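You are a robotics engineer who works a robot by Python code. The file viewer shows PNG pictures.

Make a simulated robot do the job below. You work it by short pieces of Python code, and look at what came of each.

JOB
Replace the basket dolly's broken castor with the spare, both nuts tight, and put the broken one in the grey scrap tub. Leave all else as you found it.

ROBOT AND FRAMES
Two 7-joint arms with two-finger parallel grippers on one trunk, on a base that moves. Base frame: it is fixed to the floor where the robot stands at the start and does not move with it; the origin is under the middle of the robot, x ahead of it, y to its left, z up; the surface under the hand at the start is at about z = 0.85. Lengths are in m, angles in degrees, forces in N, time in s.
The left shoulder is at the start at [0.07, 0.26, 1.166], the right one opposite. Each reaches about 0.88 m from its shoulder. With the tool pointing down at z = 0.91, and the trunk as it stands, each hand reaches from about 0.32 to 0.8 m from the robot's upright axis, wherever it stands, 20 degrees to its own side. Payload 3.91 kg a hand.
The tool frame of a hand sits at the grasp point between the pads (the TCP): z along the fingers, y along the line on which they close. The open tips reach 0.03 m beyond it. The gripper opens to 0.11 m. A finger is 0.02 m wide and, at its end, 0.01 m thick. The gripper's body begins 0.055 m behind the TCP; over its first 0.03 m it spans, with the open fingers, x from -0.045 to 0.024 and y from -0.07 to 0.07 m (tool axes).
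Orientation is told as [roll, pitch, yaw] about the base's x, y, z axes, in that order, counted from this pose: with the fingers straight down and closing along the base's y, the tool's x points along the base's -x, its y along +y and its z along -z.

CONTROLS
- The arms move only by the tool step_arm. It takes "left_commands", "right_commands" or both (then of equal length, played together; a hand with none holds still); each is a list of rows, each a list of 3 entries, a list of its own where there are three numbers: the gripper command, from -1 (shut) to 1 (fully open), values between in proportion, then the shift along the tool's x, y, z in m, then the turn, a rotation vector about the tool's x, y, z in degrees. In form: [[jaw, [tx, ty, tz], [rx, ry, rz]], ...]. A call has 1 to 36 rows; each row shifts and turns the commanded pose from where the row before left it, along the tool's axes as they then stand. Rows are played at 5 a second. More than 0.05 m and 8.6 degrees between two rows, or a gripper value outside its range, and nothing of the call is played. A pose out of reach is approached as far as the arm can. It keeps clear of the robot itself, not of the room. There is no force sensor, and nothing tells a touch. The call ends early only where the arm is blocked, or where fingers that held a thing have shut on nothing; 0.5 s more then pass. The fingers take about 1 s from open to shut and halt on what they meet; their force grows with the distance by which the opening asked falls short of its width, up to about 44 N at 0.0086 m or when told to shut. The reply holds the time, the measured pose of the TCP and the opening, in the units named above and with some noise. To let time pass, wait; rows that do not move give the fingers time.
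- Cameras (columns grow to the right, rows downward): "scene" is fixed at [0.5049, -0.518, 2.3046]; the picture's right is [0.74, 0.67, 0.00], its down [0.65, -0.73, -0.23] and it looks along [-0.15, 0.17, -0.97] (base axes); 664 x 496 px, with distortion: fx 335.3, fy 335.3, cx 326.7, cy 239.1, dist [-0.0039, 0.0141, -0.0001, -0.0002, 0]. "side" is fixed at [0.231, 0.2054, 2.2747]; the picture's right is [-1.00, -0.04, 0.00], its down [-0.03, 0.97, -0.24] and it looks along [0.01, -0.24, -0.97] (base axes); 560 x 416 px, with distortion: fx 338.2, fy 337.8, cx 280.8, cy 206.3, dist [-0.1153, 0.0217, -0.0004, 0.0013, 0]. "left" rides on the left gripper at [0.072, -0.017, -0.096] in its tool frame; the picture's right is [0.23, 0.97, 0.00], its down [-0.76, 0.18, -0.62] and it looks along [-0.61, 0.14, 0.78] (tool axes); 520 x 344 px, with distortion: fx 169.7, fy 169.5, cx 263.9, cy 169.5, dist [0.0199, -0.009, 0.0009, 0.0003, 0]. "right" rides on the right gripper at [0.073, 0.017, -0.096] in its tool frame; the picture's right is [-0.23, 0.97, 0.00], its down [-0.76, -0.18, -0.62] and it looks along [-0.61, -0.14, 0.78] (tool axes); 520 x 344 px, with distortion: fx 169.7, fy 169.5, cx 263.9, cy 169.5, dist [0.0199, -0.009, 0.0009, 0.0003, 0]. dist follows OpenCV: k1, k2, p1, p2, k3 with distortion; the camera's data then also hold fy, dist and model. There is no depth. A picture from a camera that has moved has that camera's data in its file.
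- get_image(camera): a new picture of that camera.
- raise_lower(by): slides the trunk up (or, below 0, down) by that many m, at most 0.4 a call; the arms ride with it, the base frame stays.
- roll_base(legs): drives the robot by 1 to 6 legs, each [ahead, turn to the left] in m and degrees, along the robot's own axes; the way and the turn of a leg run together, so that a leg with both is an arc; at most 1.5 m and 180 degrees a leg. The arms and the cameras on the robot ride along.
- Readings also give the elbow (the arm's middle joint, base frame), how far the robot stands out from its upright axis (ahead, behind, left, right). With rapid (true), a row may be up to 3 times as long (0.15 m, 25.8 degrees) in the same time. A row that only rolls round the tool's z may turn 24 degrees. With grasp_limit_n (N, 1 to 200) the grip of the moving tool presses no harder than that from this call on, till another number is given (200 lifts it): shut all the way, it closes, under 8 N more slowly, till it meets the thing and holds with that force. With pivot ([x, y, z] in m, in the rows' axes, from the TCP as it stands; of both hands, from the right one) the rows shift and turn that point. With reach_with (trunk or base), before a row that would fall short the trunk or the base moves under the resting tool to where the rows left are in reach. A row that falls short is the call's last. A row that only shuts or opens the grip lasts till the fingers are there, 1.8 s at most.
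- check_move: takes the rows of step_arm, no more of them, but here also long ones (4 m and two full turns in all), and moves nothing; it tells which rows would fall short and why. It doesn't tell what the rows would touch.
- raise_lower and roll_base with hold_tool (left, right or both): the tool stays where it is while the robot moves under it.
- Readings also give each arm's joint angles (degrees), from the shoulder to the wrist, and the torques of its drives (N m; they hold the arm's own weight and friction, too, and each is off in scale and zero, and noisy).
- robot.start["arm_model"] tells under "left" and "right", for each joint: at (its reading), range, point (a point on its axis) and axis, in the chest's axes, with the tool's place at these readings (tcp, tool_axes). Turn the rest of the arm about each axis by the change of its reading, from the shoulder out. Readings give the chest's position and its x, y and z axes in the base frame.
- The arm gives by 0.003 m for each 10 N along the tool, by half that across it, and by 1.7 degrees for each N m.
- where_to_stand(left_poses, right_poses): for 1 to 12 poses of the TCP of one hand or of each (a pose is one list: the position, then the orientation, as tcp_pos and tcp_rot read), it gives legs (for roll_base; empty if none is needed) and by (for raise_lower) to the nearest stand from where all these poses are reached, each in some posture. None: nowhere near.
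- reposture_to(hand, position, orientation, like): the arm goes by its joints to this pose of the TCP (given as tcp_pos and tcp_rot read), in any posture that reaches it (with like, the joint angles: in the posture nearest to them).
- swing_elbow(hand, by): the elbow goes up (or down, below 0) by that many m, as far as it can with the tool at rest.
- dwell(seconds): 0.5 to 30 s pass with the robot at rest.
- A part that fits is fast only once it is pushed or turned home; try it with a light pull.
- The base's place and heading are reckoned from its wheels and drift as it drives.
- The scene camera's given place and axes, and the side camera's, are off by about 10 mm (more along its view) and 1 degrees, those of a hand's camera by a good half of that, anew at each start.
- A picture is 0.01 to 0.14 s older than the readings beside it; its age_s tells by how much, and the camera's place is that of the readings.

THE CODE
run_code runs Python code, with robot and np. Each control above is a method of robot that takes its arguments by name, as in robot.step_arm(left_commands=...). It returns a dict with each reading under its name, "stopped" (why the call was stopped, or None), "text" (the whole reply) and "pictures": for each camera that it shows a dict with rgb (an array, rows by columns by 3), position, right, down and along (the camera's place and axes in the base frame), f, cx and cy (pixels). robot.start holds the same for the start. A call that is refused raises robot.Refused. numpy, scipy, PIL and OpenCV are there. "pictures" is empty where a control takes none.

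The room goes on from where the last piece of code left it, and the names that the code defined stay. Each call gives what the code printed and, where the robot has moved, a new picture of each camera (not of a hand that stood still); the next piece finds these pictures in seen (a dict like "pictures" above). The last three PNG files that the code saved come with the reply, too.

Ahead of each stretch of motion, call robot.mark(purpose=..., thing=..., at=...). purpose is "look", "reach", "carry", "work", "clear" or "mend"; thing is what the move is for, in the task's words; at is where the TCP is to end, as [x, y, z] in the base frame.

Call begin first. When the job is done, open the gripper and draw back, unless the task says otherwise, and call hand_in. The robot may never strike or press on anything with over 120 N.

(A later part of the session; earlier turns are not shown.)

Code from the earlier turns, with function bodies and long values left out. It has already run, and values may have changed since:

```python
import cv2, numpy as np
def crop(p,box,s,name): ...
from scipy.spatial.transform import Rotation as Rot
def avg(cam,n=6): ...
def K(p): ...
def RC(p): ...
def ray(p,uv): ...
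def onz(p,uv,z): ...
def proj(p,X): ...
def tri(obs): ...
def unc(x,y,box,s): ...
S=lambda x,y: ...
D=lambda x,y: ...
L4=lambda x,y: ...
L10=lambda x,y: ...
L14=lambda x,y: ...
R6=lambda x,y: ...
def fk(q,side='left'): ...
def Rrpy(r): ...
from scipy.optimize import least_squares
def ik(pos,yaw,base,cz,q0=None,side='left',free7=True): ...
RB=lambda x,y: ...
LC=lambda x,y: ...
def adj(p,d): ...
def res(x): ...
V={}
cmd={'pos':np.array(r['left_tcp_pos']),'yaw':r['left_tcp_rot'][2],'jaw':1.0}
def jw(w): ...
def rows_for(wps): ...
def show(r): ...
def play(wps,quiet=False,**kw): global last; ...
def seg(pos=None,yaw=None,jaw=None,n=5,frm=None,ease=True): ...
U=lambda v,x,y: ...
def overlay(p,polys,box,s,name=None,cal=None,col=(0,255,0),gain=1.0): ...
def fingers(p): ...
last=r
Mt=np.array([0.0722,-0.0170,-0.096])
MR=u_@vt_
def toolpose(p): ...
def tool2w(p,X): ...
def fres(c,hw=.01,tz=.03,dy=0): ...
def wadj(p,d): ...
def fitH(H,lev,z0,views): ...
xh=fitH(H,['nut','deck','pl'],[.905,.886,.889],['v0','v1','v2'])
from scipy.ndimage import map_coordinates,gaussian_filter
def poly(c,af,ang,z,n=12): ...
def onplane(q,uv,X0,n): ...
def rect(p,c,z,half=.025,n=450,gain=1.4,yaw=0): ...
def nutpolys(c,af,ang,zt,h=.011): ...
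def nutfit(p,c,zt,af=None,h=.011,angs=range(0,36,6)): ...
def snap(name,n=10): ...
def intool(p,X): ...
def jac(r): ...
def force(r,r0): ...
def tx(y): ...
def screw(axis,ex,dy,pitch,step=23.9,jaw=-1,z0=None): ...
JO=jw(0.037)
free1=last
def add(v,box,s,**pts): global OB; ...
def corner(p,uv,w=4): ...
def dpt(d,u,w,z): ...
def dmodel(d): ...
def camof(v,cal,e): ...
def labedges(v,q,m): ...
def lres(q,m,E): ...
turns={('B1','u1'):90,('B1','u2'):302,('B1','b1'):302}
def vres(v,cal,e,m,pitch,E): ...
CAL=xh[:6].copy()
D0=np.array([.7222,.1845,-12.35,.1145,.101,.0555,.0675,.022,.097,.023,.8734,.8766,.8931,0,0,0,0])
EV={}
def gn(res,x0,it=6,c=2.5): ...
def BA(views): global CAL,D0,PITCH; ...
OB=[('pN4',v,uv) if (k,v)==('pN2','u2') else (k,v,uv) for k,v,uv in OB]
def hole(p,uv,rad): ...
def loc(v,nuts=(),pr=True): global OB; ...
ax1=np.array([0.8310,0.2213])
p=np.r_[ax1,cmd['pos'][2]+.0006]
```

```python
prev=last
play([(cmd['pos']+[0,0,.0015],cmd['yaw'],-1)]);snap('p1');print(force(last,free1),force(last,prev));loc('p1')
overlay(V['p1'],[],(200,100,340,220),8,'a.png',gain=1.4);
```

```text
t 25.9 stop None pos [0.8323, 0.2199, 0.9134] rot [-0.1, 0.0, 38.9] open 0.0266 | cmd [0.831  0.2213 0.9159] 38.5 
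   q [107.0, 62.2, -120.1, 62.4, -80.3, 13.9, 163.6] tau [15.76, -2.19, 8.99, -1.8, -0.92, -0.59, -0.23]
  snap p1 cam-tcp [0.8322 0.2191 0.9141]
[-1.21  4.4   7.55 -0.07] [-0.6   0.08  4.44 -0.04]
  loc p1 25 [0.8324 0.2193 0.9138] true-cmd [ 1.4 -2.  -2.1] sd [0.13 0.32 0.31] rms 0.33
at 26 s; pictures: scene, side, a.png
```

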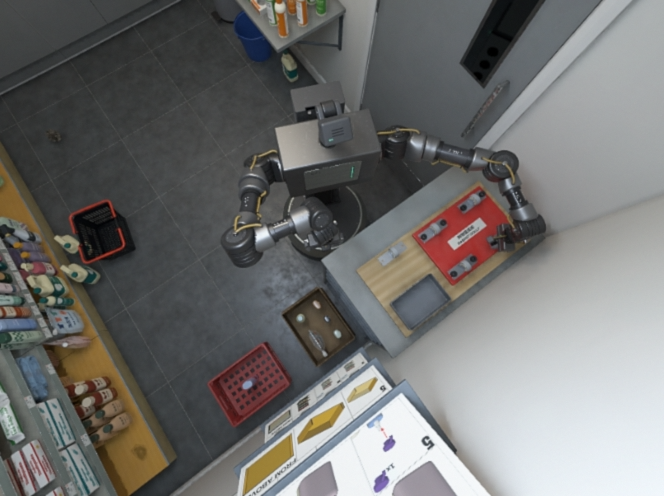

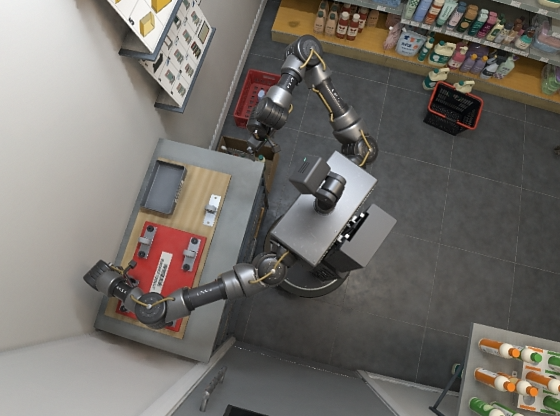

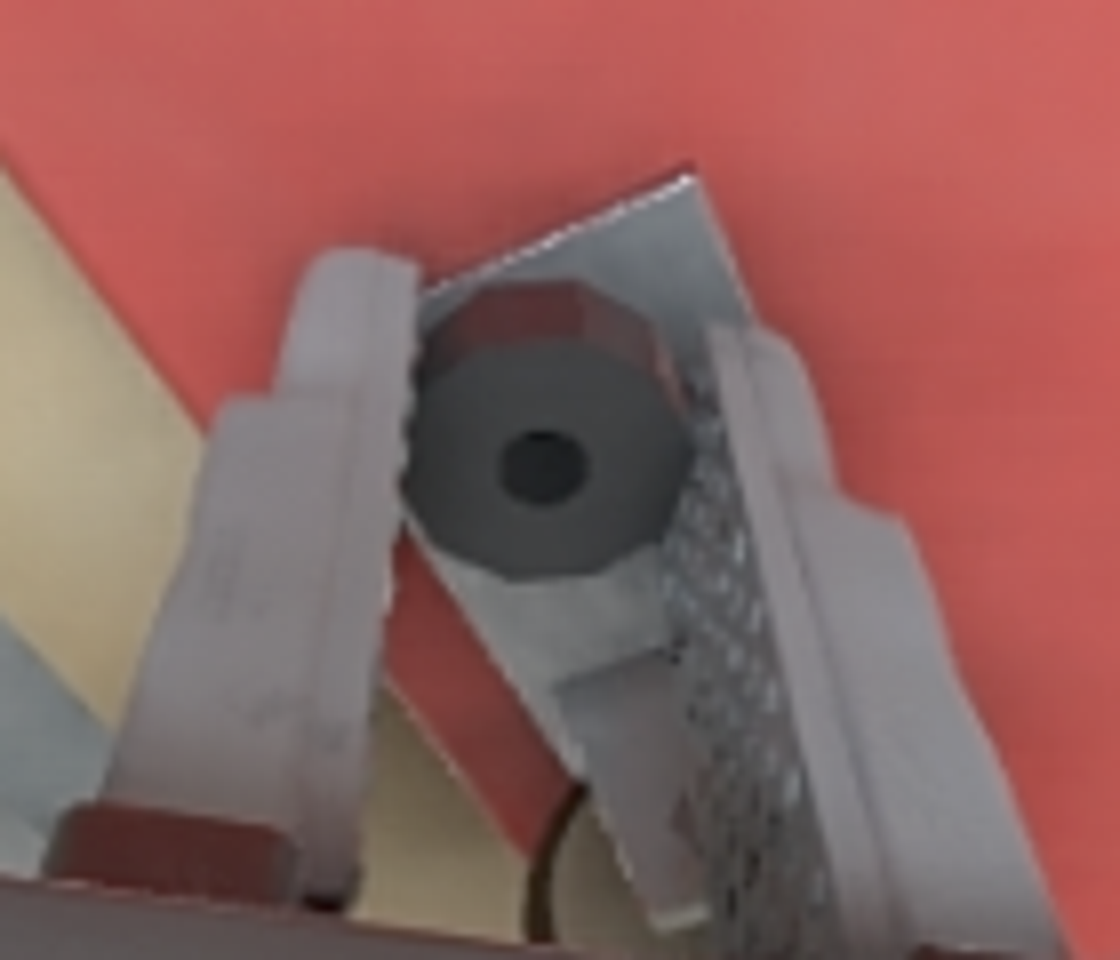

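```python
def back(ax,z,dy,name):
    global free1
    w=screw(ax,0,dy,0,jaw=JO);z0=cmd['pos'][2]
    w=[(np.r_[a[:2],z0+(z-z0)*min(1,(k+1)/6)],b,c) for k,(a,b,c) in enumerate(w)]
    play([(cmd['pos'],cmd['yaw'],JO)]+w);snap(name);free1=last
def stroke(ax,dy,rise,name,ex=0):
    play([(cmd['pos'],cmd['yaw'],-1)]+screw(ax,ex,dy,rise*360/dy));snap(name);print('  F',force(last,free1))
def nutup(v,k,uv=(268.5,158.4)):
    q,t,R=camof(v,CAL,EV[v]);c=hole(V[v],uv,5.3);m=dmodel(D0);zs=np.arange(-.004,.016,.0001)
    e=np.linalg.norm(proj(q,m[k]+zs[:,None]*[0,0,1])-c,axis=1);z=zs[e.argmin()];print('  hole px',c.round(2),'up',round(z*1000,1),'res',e.min().round(2),'in tool',(R.T@(m[k]+[0,0,z]-t)*1000).round(1));return z
ax1=np.array([0.8311,0.2210])
back(ax1,0.9140,-324,'b2');loc('b2',['N3']);nutup('b2','B1');nutup('b1','B1')
stroke(ax1,324,.0022,'u4');loc('u4');nutup('u4','B1');nutup('u3','B1');nutup('u2','B1')
overlay(V['b2'],[],(200,100,340,220),8,'a.png',gain=1.4);overlay(V['u4'],[],(200,100,340,220),8,'b.png',gain=1.4);
```

```text
t 29.9 stop None pos [0.8328, 0.22, 0.9131] rot [-0.2, -0.1, 74.6] open 0.0367 | cmd [0.8311 0.221  0.914 ] -285.5 
   q [116.4, 59.2, -140.6, 66.8, -69.3, 22.6, -154.2] tau [13.87, -5.5, 8.59, -2.14, -0.15, -0.07, -0.22]
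  snap b2 cam-tcp [0.8334 0.2199 0.9138]
  loc b2 40 [0.8331 0.2195 0.9134] true-cmd [ 2.  -1.5 -0.6] sd [0.22 0.37 0.33] rms 0.29
  hole px [268.12 158.17] up 2.4 res 0.08 in tool [-0.2  0.7 14.9]
  hole px [268.63 158.63] up 1.5 res 0.02 in tool [-0.1  1.  14.3]
t 33.6 stop None pos [0.8319, 0.2207, 0.913] rot [-0.1, 0.0, 38.7] open 0.0269 | cmd [0.8311 0.221  0.9162] 38.5 
   q [106.2, 62.4, -118.3, 62.0, -81.1, 13.0, 162.9] tau [15.92, -3.01, 9.37, -2.02, 0.1, -0.76, -0.18]
  snap u4 cam-tcp [0.8324 0.2187 0.9137]
  F [2.39 2.15 3.39 0.03]
  loc u4 25 [0.8325 0.2197 0.9142] true-cmd [ 1.4 -1.3 -2. ] sd [0.13 0.32 0.32] rms 0.41
  hole px [267.43 158.2 ] up 3.5 res 0.09 in tool [-0.2  0.2 14.7]
  hole px [267.42 157.99] up 2.5 res 0.2 in tool [-0.4  0.4 15.3]
  hole px [268.07 156.43] up 1.7 res 0.23 in tool [ 1.2  0.1 15. ]
at 34 s; pictures: scene, side, a.png, b.png
```

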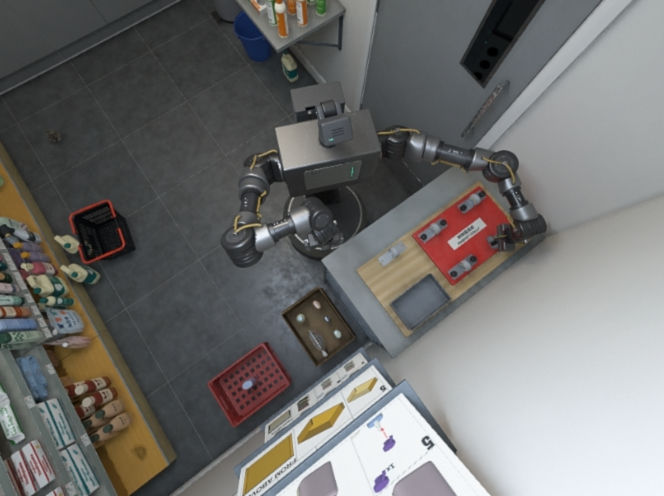

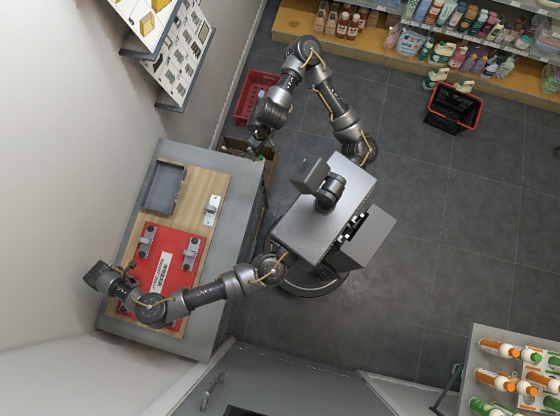

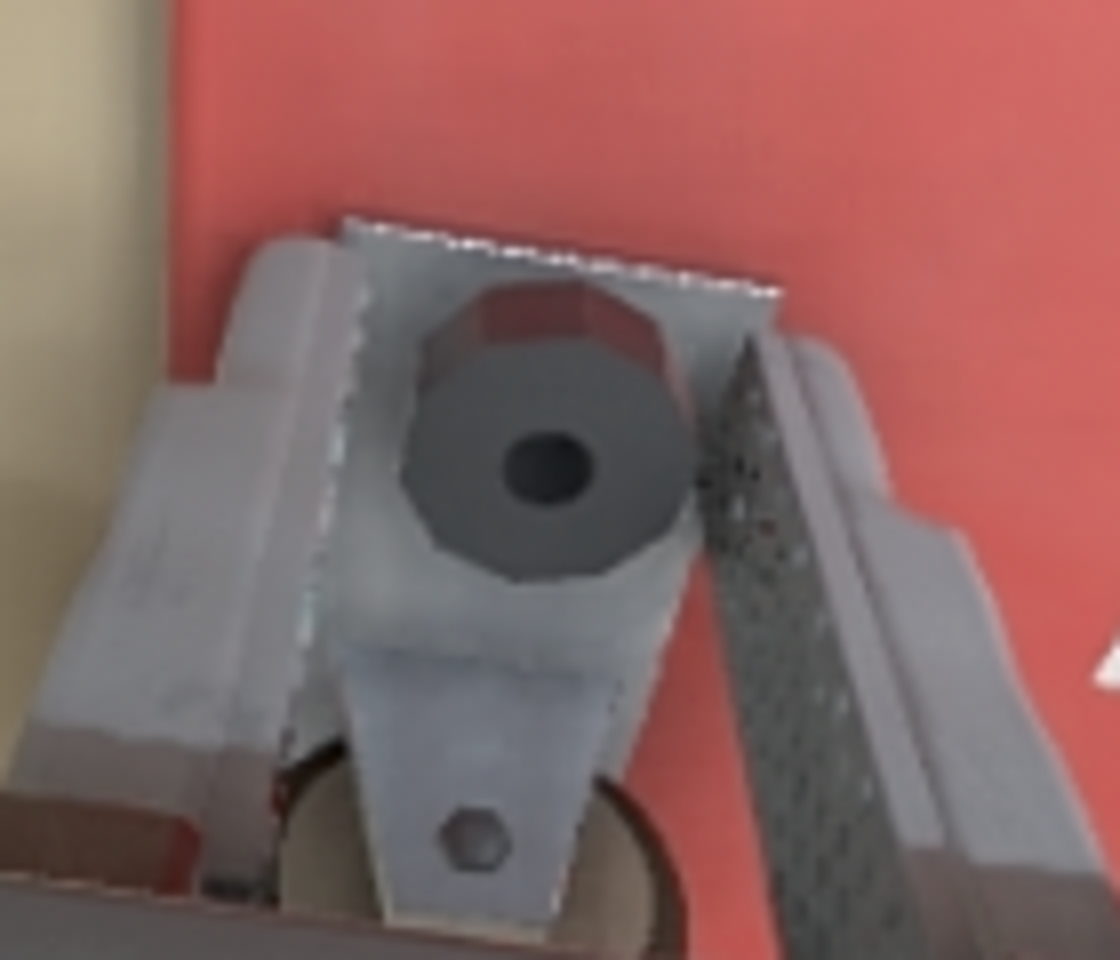

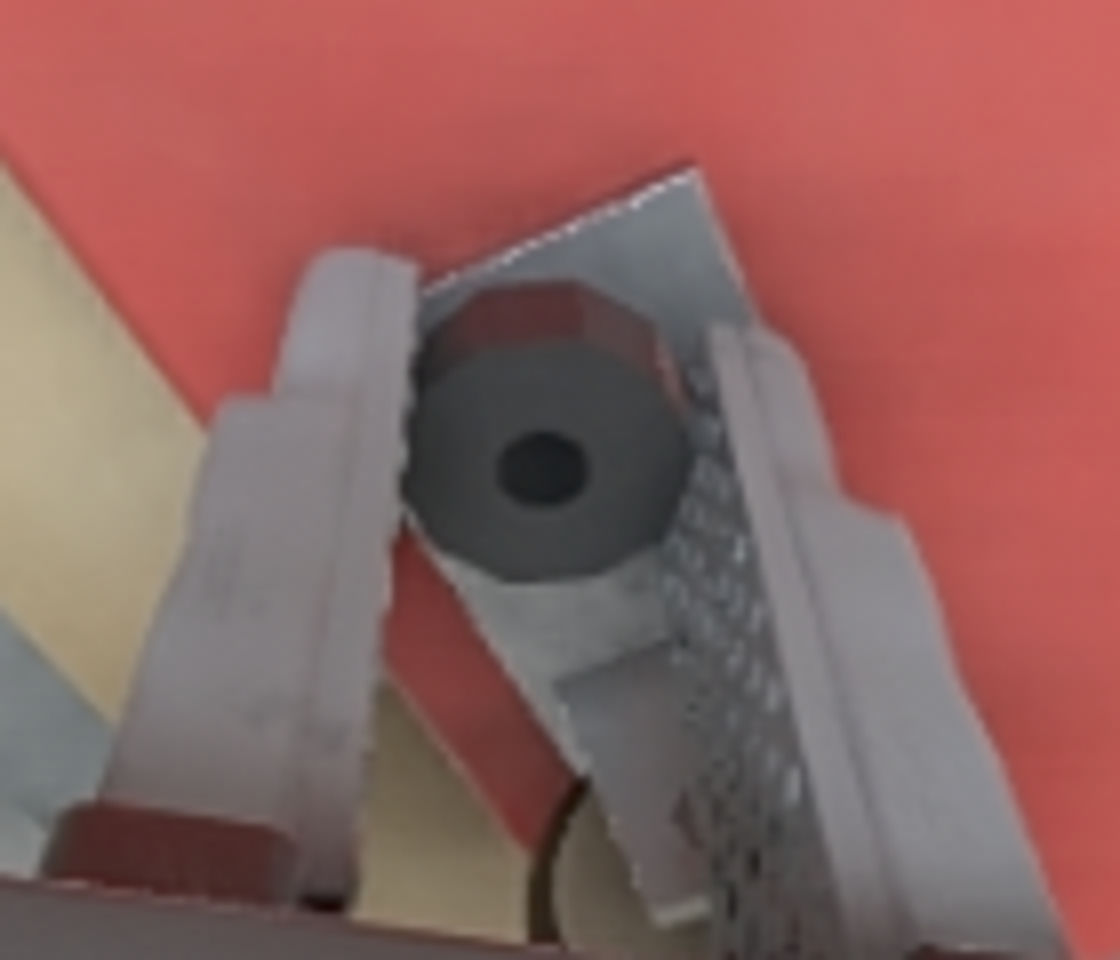

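```python
tot1=302+648;zg=0.9140
for i in range(3,6):
    zg+=.0009
    back(ax1,zg,-324,f'b{i}');_,t0,_=loc(f'b{i}',['N3']);a=nutup(f'b{i}','B1')
    stroke(ax1,324,.0025,f'u{i+2}');_,t1,_=loc(f'u{i+2}');b=nutup(f'u{i+2}','B1');tot1+=324
    Fz=force(last,free1)[2];print('turns',tot1/360,'hand rose',t1[2]-t0[2],'nut rose',b-a)
    if (t1[2]-t0[2]+b-a)/2>.0016 or Fz<2: break
overlay(V[f'u{i+2}'],[],(200,100,340,220),8,'a.png',gain=1.4);
```

```text
t 37.4 stop None pos [0.8328, 0.2199, 0.9154] rot [-0.1, -0.1, 74.5] open 0.0368 | cmd [0.8311 0.221  0.9149] -285.5 
   q [114.4, 60.2, -135.6, 65.8, -72.6, 20.4, -156.0] tau [13.82, -5.09, 7.92, -2.55, -0.04, 0.12, -0.22]
  snap b3 cam-tcp [0.8342 0.2203 0.9165]
  loc b3 41 [0.8327 0.2195 0.9155] true-cmd [ 1.6 -1.5  0.6] sd [0.22 0.37 0.33] rms 0.3
  hole px [267.23 157.66] up 3.7 res 0.3 in tool [-0.4  0.3 15.7]
t 41.2 stop None pos [0.8319, 0.2198, 0.9166] rot [0.0, 0.1, 38.8] open 0.0268 | cmd [0.8311 0.221  0.9174] 38.5 
   q [106.2, 62.4, -117.3, 61.8, -82.1, 12.7, 162.6] tau [15.93, -3.45, 9.64, -2.98, 0.39, -1.41, -0.17]
  snap u5 cam-tcp [0.8325 0.2189 0.9154]
  F [4.95 4.42 5.71 0.03]
  loc u5 25 [0.8319 0.2193 0.9162] true-cmd [ 0.8 -1.7 -1.2] sd [0.13 0.32 0.32] rms 0.33
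  hole px [267.1 158.5] up 4.8 res 0.07 in tool [-1.   0.1 15.3]
turns 3.5388888888888888 hand rose 0.0007233943942995813 nut rose 0.0010999999999999985
t 45.1 stop None pos [0.8316, 0.221, 0.9157] rot [-0.1, 0.0, 74.4] open 0.0368 | cmd [0.8311 0.221  0.9158] -285.5 
   q [116.3, 59.6, -139.2, 66.7, -70.8, 21.9, -154.9] tau [14.12, -6.25, 8.11, -2.4, 0.0, 0.14, -0.16]
  snap b4 cam-tcp [0.8327 0.2202 0.9153]
  loc b4 41 [0.8317 0.2201 0.9155] true-cmd [ 0.6 -0.9 -0.3] sd [0.22 0.37 0.33] rms 0.35
  hole px [266.08 157.59] up 4.5 res 0.13 in tool [-0.1 -0.8 14.9]
t 49.3 stop None pos [0.8316, 0.2188, 0.9189] rot [0.1, 0.0, 38.8] open 0.0261 | cmd [0.8311 0.221  0.9183] 38.5 
   q [107.1, 61.9, -119.4, 61.7, -81.4, 13.7, 162.9] tau [14.42, -3.31, 9.04, -1.14, -0.12, -0.09, -0.23]
  snap u6 cam-tcp [0.8324 0.2185 0.918 ]
  F [-0.03  1.01  0.96 -0.08]
  loc u6 25 [0.8328 0.2191 0.9188] true-cmd [ 1.7 -1.9  0.5] sd [0.13 0.32 0.33] rms 0.41
  hole px [267.5  157.95] up 7.4 res 0.72 in tool [-0.3  0.8 15.4]
turns 4.438888888888889 hand rose 0.0033545854815788534 nut rose 0.0028999999999999946
at 49 s; pictures: scene, left, side, a.png
```

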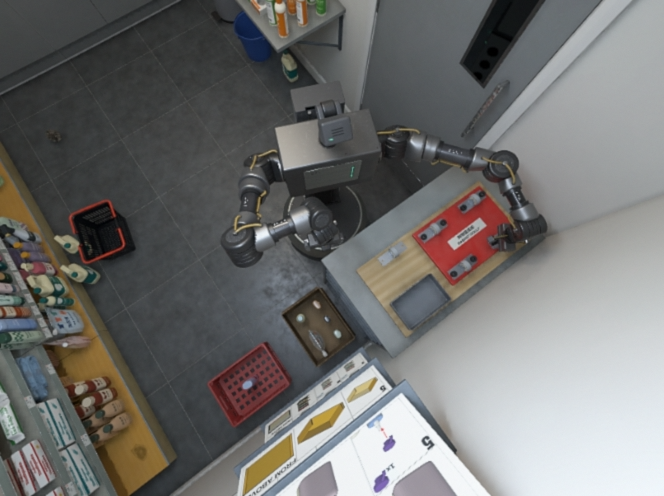

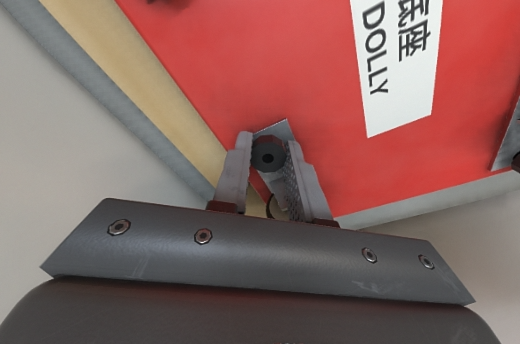

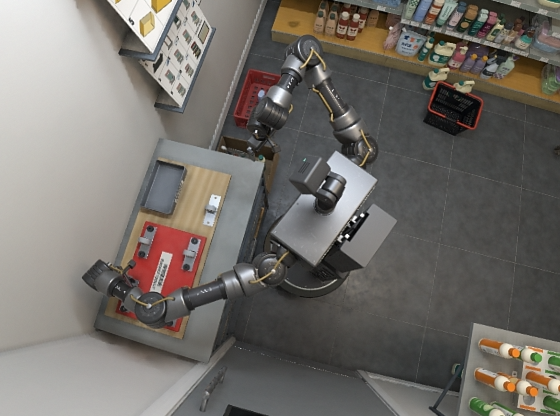

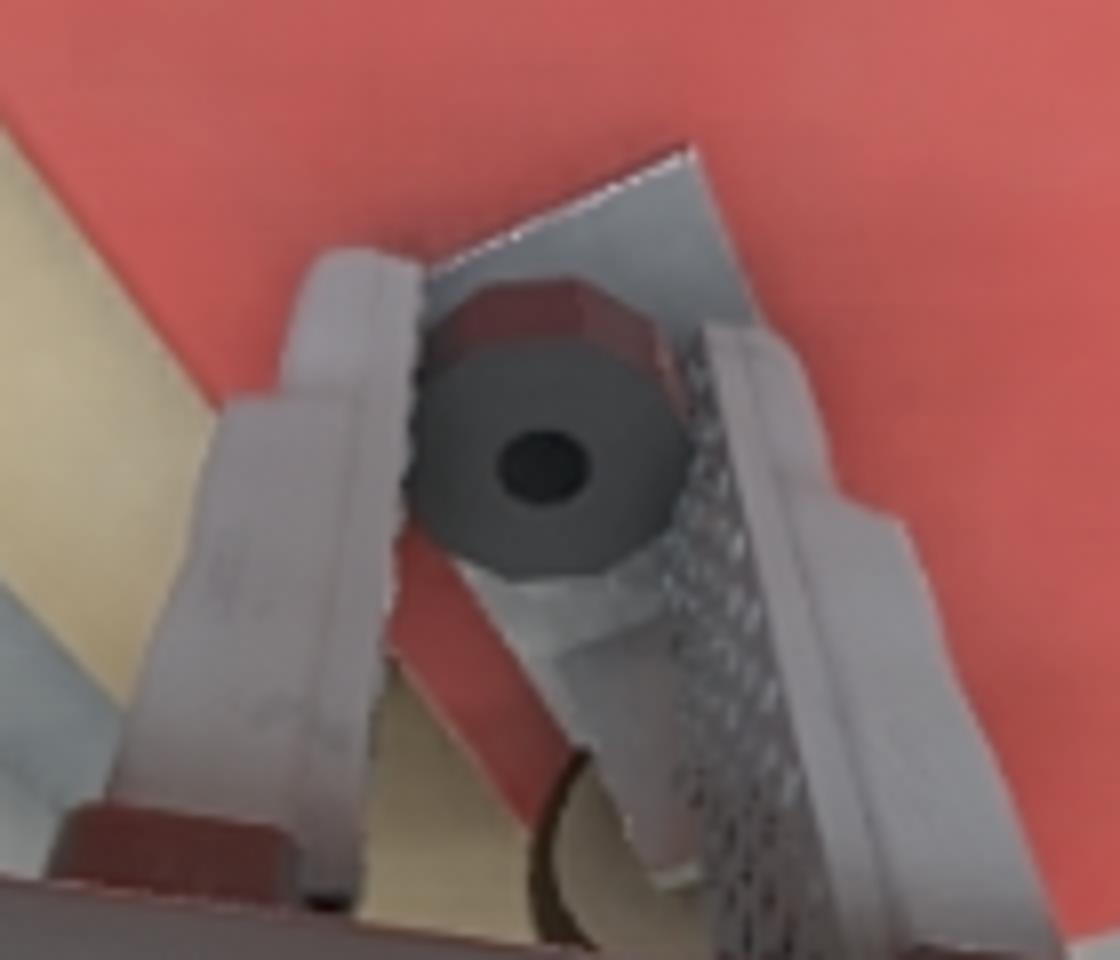

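```python
from scipy.interpolate import PchipInterpolator
OFF=np.array([.0013,-.0013,0])
def path(pts,yaw=None,jaw=None):
    # pts: list of (position,rows,yaw or None,jaw or None): smooth curve through them
    ts=np.cumsum([0]+[p[1] for p in pts]);P_=np.array([cmd['pos']]+[np.array(p[0],float) for p in pts]);f=PchipInterpolator(ts,P_)
    ys=[cmd['yaw']];js=[cmd['jaw']]
    for p in pts: ys.append(ys[-1] if p[2] is None else p[2]);js.append(js[-1] if p[3] is None else p[3])
    return [(f(k),float(np.interp(k,ts,ys)),js[int(np.searchsorted(ts,k))]) for k in range(1,ts[-1]+1)]
park1=dpt(D0,0.0,0.065,0.9078)-OFF;print(park1)
robot.mark(purpose='carry',thing='first nut to the deck',at=[float(a) for a in park1])
y=cmd['yaw']
w=path([(np.r_[ax1,.926],2,y,None),(np.r_[ax1,.940],2,y-8,None),(np.r_[park1[:2],.925],6,y-58,None),(np.r_[park1[:2],.912],2,y-72,None),(park1,2,None,None)])
play(w);snap('s1');print(force(last,free1));loc('s1')
crop(V['s1'],(120,0,520,240),3.4,'a.png')
```

```text
[0.78443037 0.17134057 0.9078    ]
t 52.4 stop None pos [0.785, 0.1706, 0.9077] rot [0.0, 0.1, -33.1] open 0.0261 | cmd [0.7844 0.1713 0.9078] -33.5 
   q [113.7, 63.2, -127.5, 82.8, -75.4, 12.4, 109.9] tau [12.99, -4.06, 9.9, -0.93, 0.07, -0.03, -0.18]
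  snap s1 cam-tcp [0.7859 0.1702 0.909 ]
[ 0.3  -0.15 -0.27 -0.03]
  loc s1 41 [0.7851 0.1705 0.908 ] true-cmd [ 0.6 -0.9  0.2] sd [0.06 0.13 0.12] rms 0.46
at 52 s; pictures: scene, left, side, a.png
```

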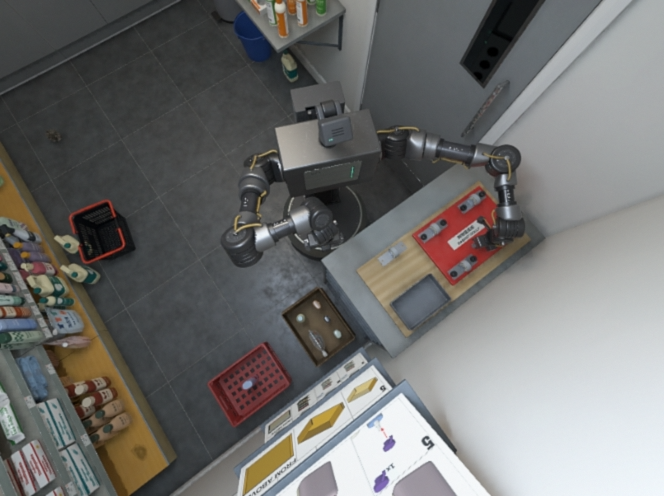

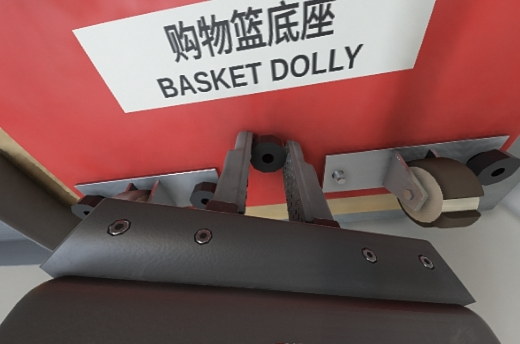

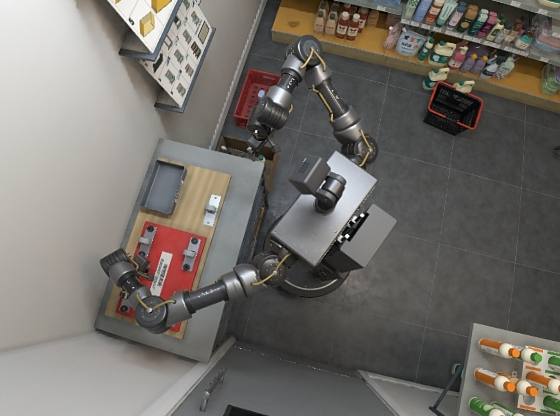

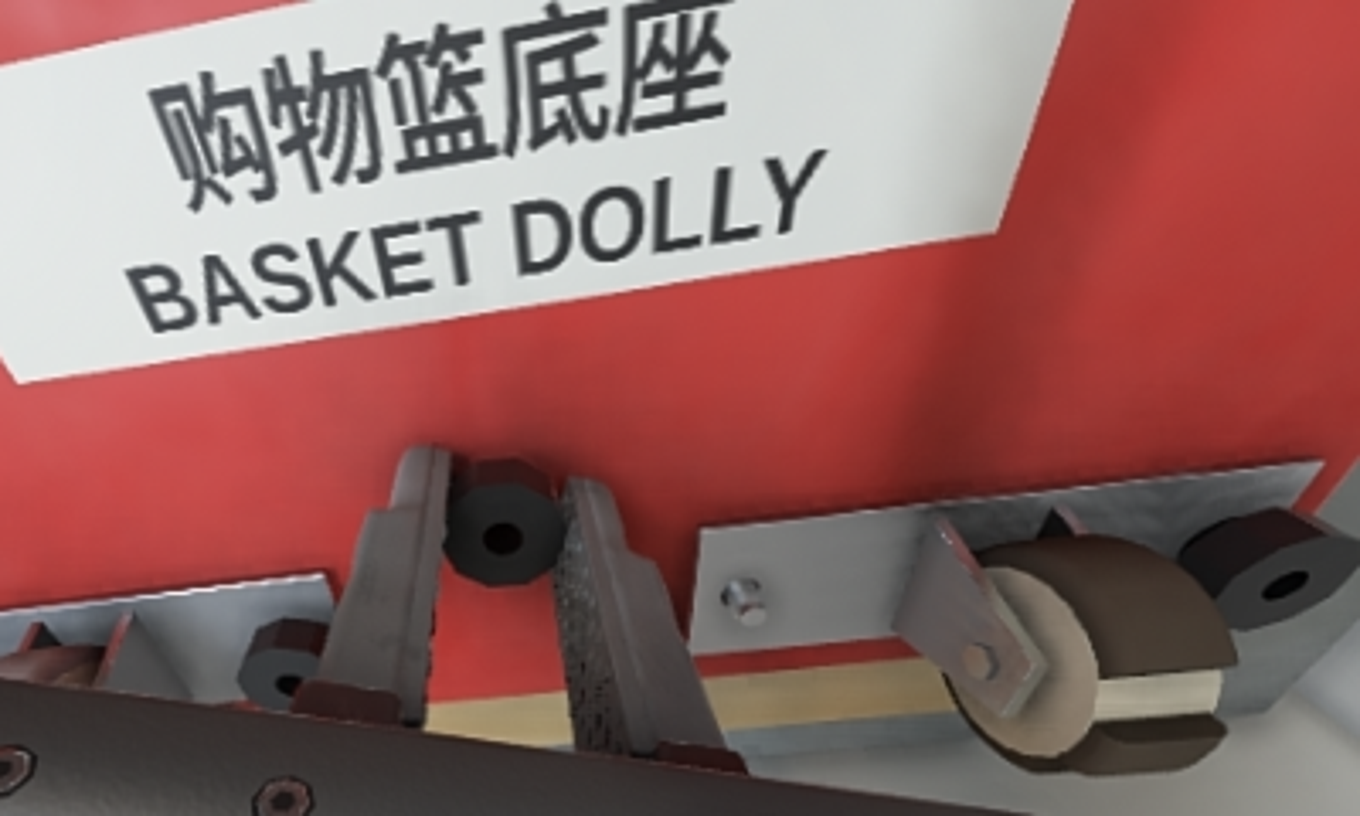

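```python
m=dmodel(D0);q2=camof('v2',CAL,EV['v2'])[0]
uu=dpt(D0,1,0,0)-dpt(D0,0,0,0);ww=dpt(D0,0,1,0)-dpt(D0,0,0,0)
for xy in [(428,10),(430,498),(700,562)]:
    X=onz(q2,unc(*xy,(0,0),2.6),.85);print('bench edge',((X-m['B2'])@uu).round(3),((X-m['B2'])@ww).round(3))
qs=camof('s1',CAL,EV['s1'])[0]
X=onz(qs,unc(1275,705,(120,0),3.4),.85);print('corner',((X-m['B2'])@uu).round(3),((X-m['B2'])@ww).round(3))
for v in ['v3','u1','u2','b1','s1']:
    r=V[v]['r'];b=r['robot x, y, heading'];h=np.radians(b[2]);d=V[v]['tcp'][:2]-b[:2]
    print(v,V[v]['cmd'][1],'ahead',round(r['stands out'][0]-d@[np.cos(h),np.sin(h)],3),'left',round(r['stands out'][2]-d@[-np.sin(h),np.cos(h)],3))
def fixed(v):
    q,t,R=camof(v,np.zeros(6),EV[v]);return q
for v in ['u1','s1','v2']: print(v,nutfit(fixed(v),m['B2'],m['B2'][2]))
zs=np.arange(.88,.9,.0001);e=np.linalg.norm(proj(qs,np.c_[np.tile(m['B1'][:2],(len(zs),1)),zs])-unc(753,616,(120,0),3.4),axis=1);print('stud top',zs[e.argmin()],e.min())
n=nutfit(fixed('u1'),m['B2'],m['B2'][2]);overlay(fixed('u1'),nutpolys(n[0],n[2],n[1],m['B2'][2]),(40,10,150,110),8,'a.png',gain=1.4)
crop(V['s1'],(315,150,375,200),16,'b.png')
```

```text
bench edge -0.171 0.123
bench edge 0.111 0.122
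bench edge 0.117 -0.099
corner 0.114 0.116
v3 -264.1 ahead 0.09 left 0.057
u1 -173.5 ahead 0.068 left 0.089
u2 38.5 ahead 0.065 left 0.048
b1 -285.5 ahead 0.069 left 0.049
s1 -33.5 ahead 0.052 left 0.086
u1 (array([0.8567, 0.3292]), 6.1, 0.0265, -1.09)
s1 (array([0.8567, 0.3287]), 5.8, 0.0278, -0.618)
v2 (array([0.8572, 0.3298]), 3.0, 0.0258, -0.963)
stud top 0.888699999999999 0.049452973269950386
at 52 s; pictures: a.png, b.png
```

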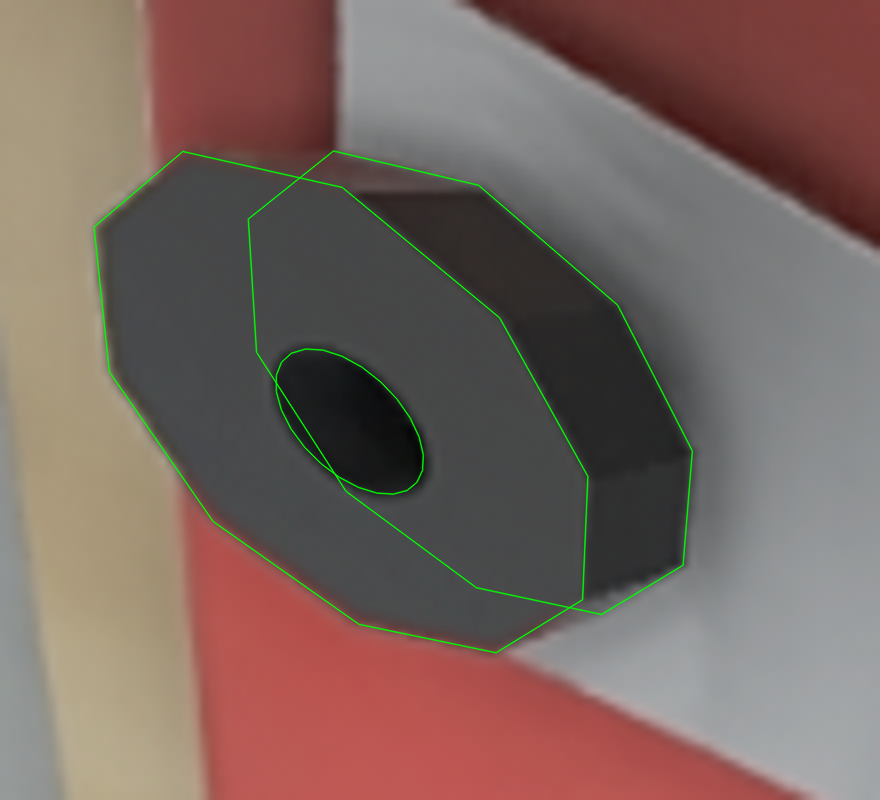

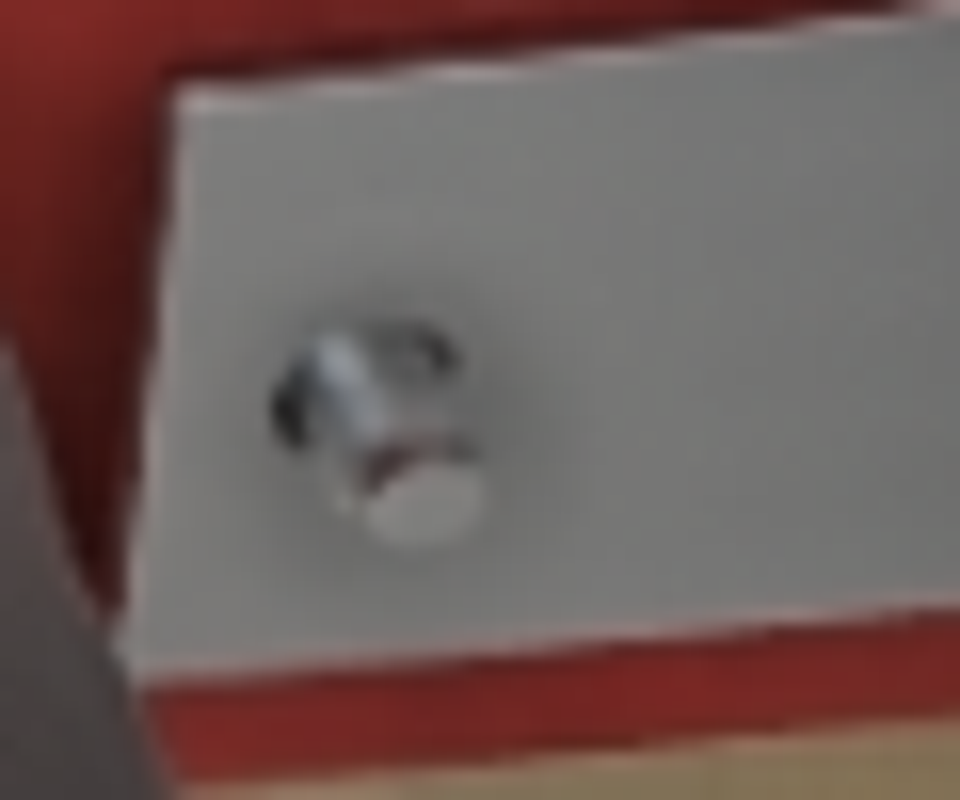

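```python
ax2=(m['B2']-OFF)[:2];print(ax2)
y=cmd['yaw']
robot.mark(purpose='clear',thing='first nut',at=[float(park1[0]),float(park1[1]),0.94])
w=[(cmd['pos'],y,JO)];sv=cmd['jaw'];cmd['jaw']=JO
w+=path([(np.r_[park1[:2],.935],2,y-10,None),([.812,.235,.978],5,y-110,None),(np.r_[ax2,.972],5,y-210,None),(np.r_[ax2,.934],3,-263.9,None)]);cmd['jaw']=sv
print(robot.check_move(left_commands=rows_for(w))['text'])
for a in w: print(a[0].round(3),round(a[1]))
```

```text
[0.85550514 0.33051594]
every row is in reach
[0.784 0.171 0.908] -34
[0.784 0.171 0.922] -38
[0.784 0.171 0.935] -44
[0.786 0.176 0.946] -64
[0.791 0.186 0.958] -84
[0.797 0.202 0.968] -104
[0.805 0.219 0.975] -124
[0.812 0.235 0.978] -144
[0.821 0.255 0.978] -164
[0.832 0.28  0.977] -184
[0.843 0.304 0.976] -204
[0.852 0.323 0.974] -224
[0.856 0.331 0.972] -244
[0.856 0.331 0.965] -250
[0.856 0.331 0.951] -257
[0.856 0.331 0.934] -264
at 52 s; pictures: scene, side
```

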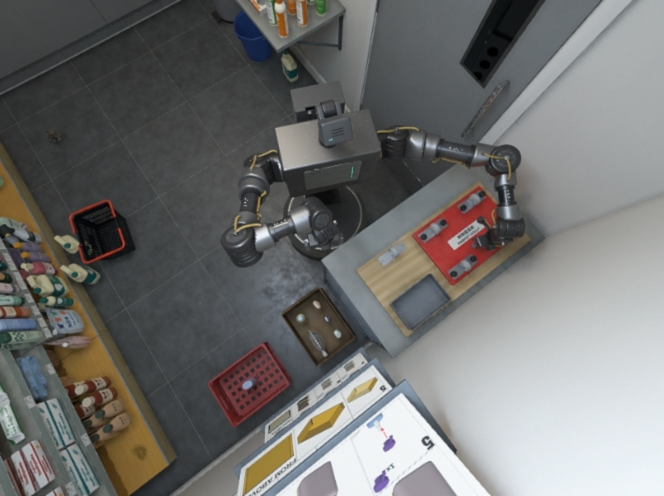

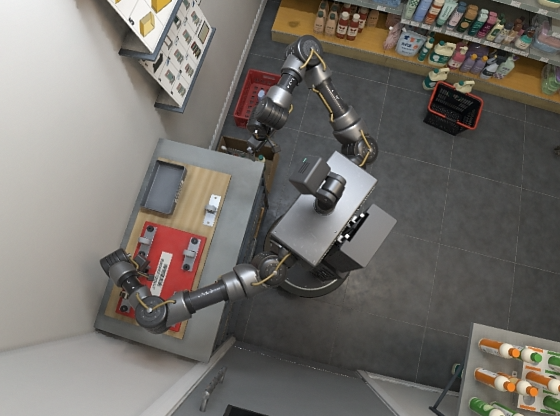

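```python
play(w[:1],quiet=True)
robot.mark(purpose='reach',thing='second nut of the broken castor',at=[float(ax2[0]),float(ax2[1]),0.911])
play(w[1:],rapid=True);snap('h2');free1=last
q,t,R=loc('h2',['B2']);print('B2 in tool',(R.T@(m['B2']-t)*1000).round(1),'world',((m['B2']-t)*1000).round(1))
n=nutfit(fixed('h2'),m['B2'],m['B2'][2]);print(n)
overlay(fixed('h2'),nutpolys(m['B2'],n[2],n[1],m['B2'][2]),(200,90,340,210),8,'a.png',gain=1.4);
```

```text
t 56.9 stop None pos [0.8556, 0.3277, 0.935] rot [0.2, 0.0, 96.2] open 0.0374 | cmd [0.8555 0.3305 0.934 ] -263.9 
   q [113.6, 58.7, -147.8, 42.0, -73.0, 35.6, -156.0] tau [13.21, -5.77, 5.38, -3.9, 0.09, 0.04, -0.21]
  snap h2 cam-tcp [0.8559 0.3283 0.9351]
  loc h2 23 [0.8564 0.3279 0.935 ] true-cmd [ 0.9 -2.6  1. ] sd [0.24 0.17 0.31] rms 0.61
B2 in tool [-1.3 -0.7 39. ] world [  0.4   1.3 -39. ]
(array([0.8567, 0.3293]), 8.4, 0.0261, -0.915)
at 57 s; pictures: scene, left, side, a.png
```

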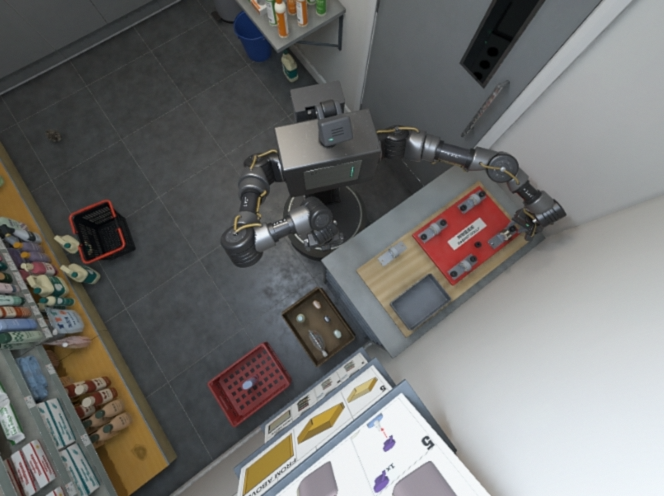

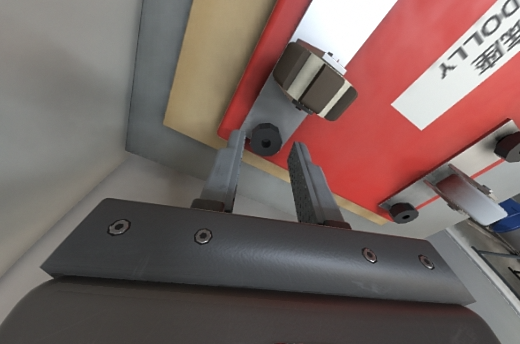

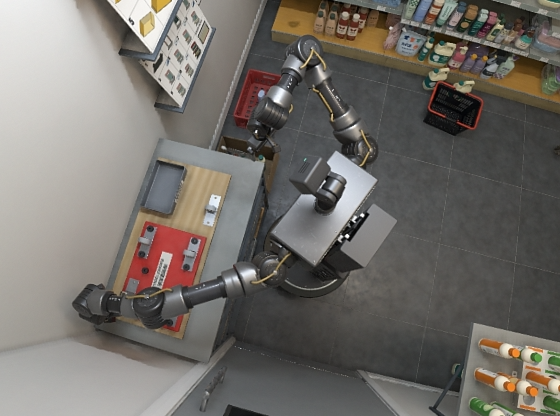

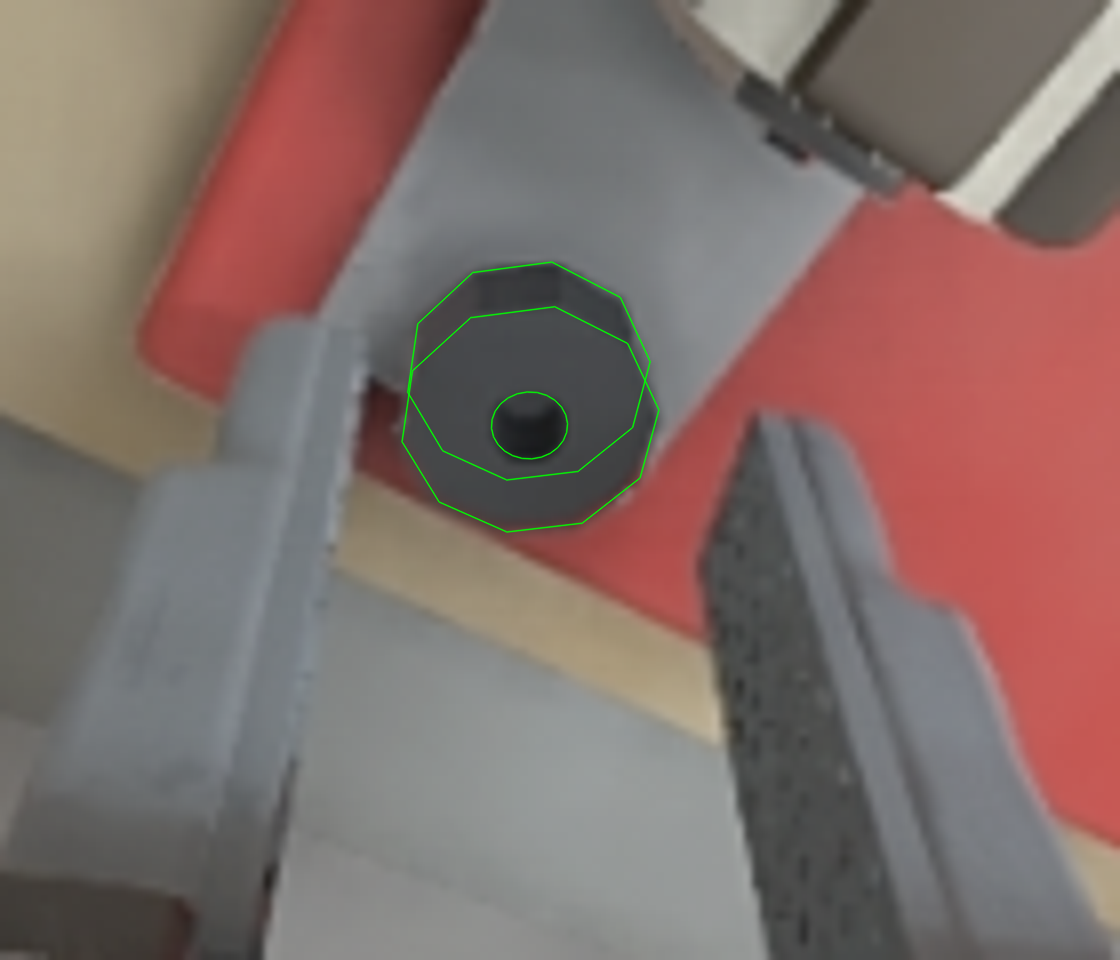

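```python
ax2=ax2+[.0003,.0009]
p=np.r_[ax2,.9110]
play(seg(p,-263.5,None,3)+[(p,-263.5,-1)]);snap('g2');print(force(last,free1))
q,t,R=loc('g2',['B2','N4']);e=R.T@(m['B2']-t);print('B2 in tool',(e*1000).round(1))
ex=float(np.clip(e[0],-.0015,.0015));a=p+ex*tx(cmd['yaw'])
robot.mark(purpose='work',thing='second nut: unscrew',at=[float(ax2[0]),float(ax2[1]),0.918])
y=cmd['yaw'];w=[(a+[0,0,.00125*d/360]-ex*tx(y+d),y+d,-1) for d in [4,12,24]+list(np.linspace(24,324,14)[1:])]
play(w);snap('w1');print(force(last,free1));loc('w1',['N4']);nutup('w1','B2')
overlay(V['w1'],[],(200,100,340,220),8,'a.png',gain=1.4);
```

```text
t 58.6 stop None pos [0.8556, 0.3308, 0.9127] rot [-0.2, -0.2, 96.5] open 0.0261 | cmd [0.8558 0.3314 0.911 ] -263.5 
   q [110.9, 60.1, -145.6, 43.5, -70.1, 33.5, -153.6] tau [12.96, -4.35, 4.98, -3.03, -0.65, 0.42, -0.18]
  snap g2 cam-tcp [0.8572 0.3296 0.9117]
[-3.33 -0.56 -0.36  0.03]
  loc g2 18 [0.8568 0.3302 0.9117] true-cmd [ 1.  -1.3  0.7] sd [0.22 0.15 0.26] rms 0.55
B2 in tool [ 1.   0.1 15.6]
t 62.5 stop None pos [0.8574, 0.3312, 0.9122] rot [-0.2, -0.1, 60.8] open 0.0261 | cmd [0.8564 0.3313 0.9121] 60.5 
   q [99.9, 59.1, -121.1, 28.5, -83.3, 22.2, 155.5] tau [13.15, -1.11, 3.74, -2.41, -0.13, -0.75, -0.18]
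  snap w1 cam-tcp [0.8579 0.3305 0.9126]
[-0.63  3.74 -2.83  0.01]
  loc w1 0 [0.8576 0.3309 0.9123] true-cmd [ 1.2 -0.4  0.2] sd [0.72 0.73 0.72] rms 0.24
  hole px [267.84 156.52] up 2.6 res 0.06 in tool [ 1.9 -0.1 13.7]
at 62 s; pictures: scene, left, side, a.png
```

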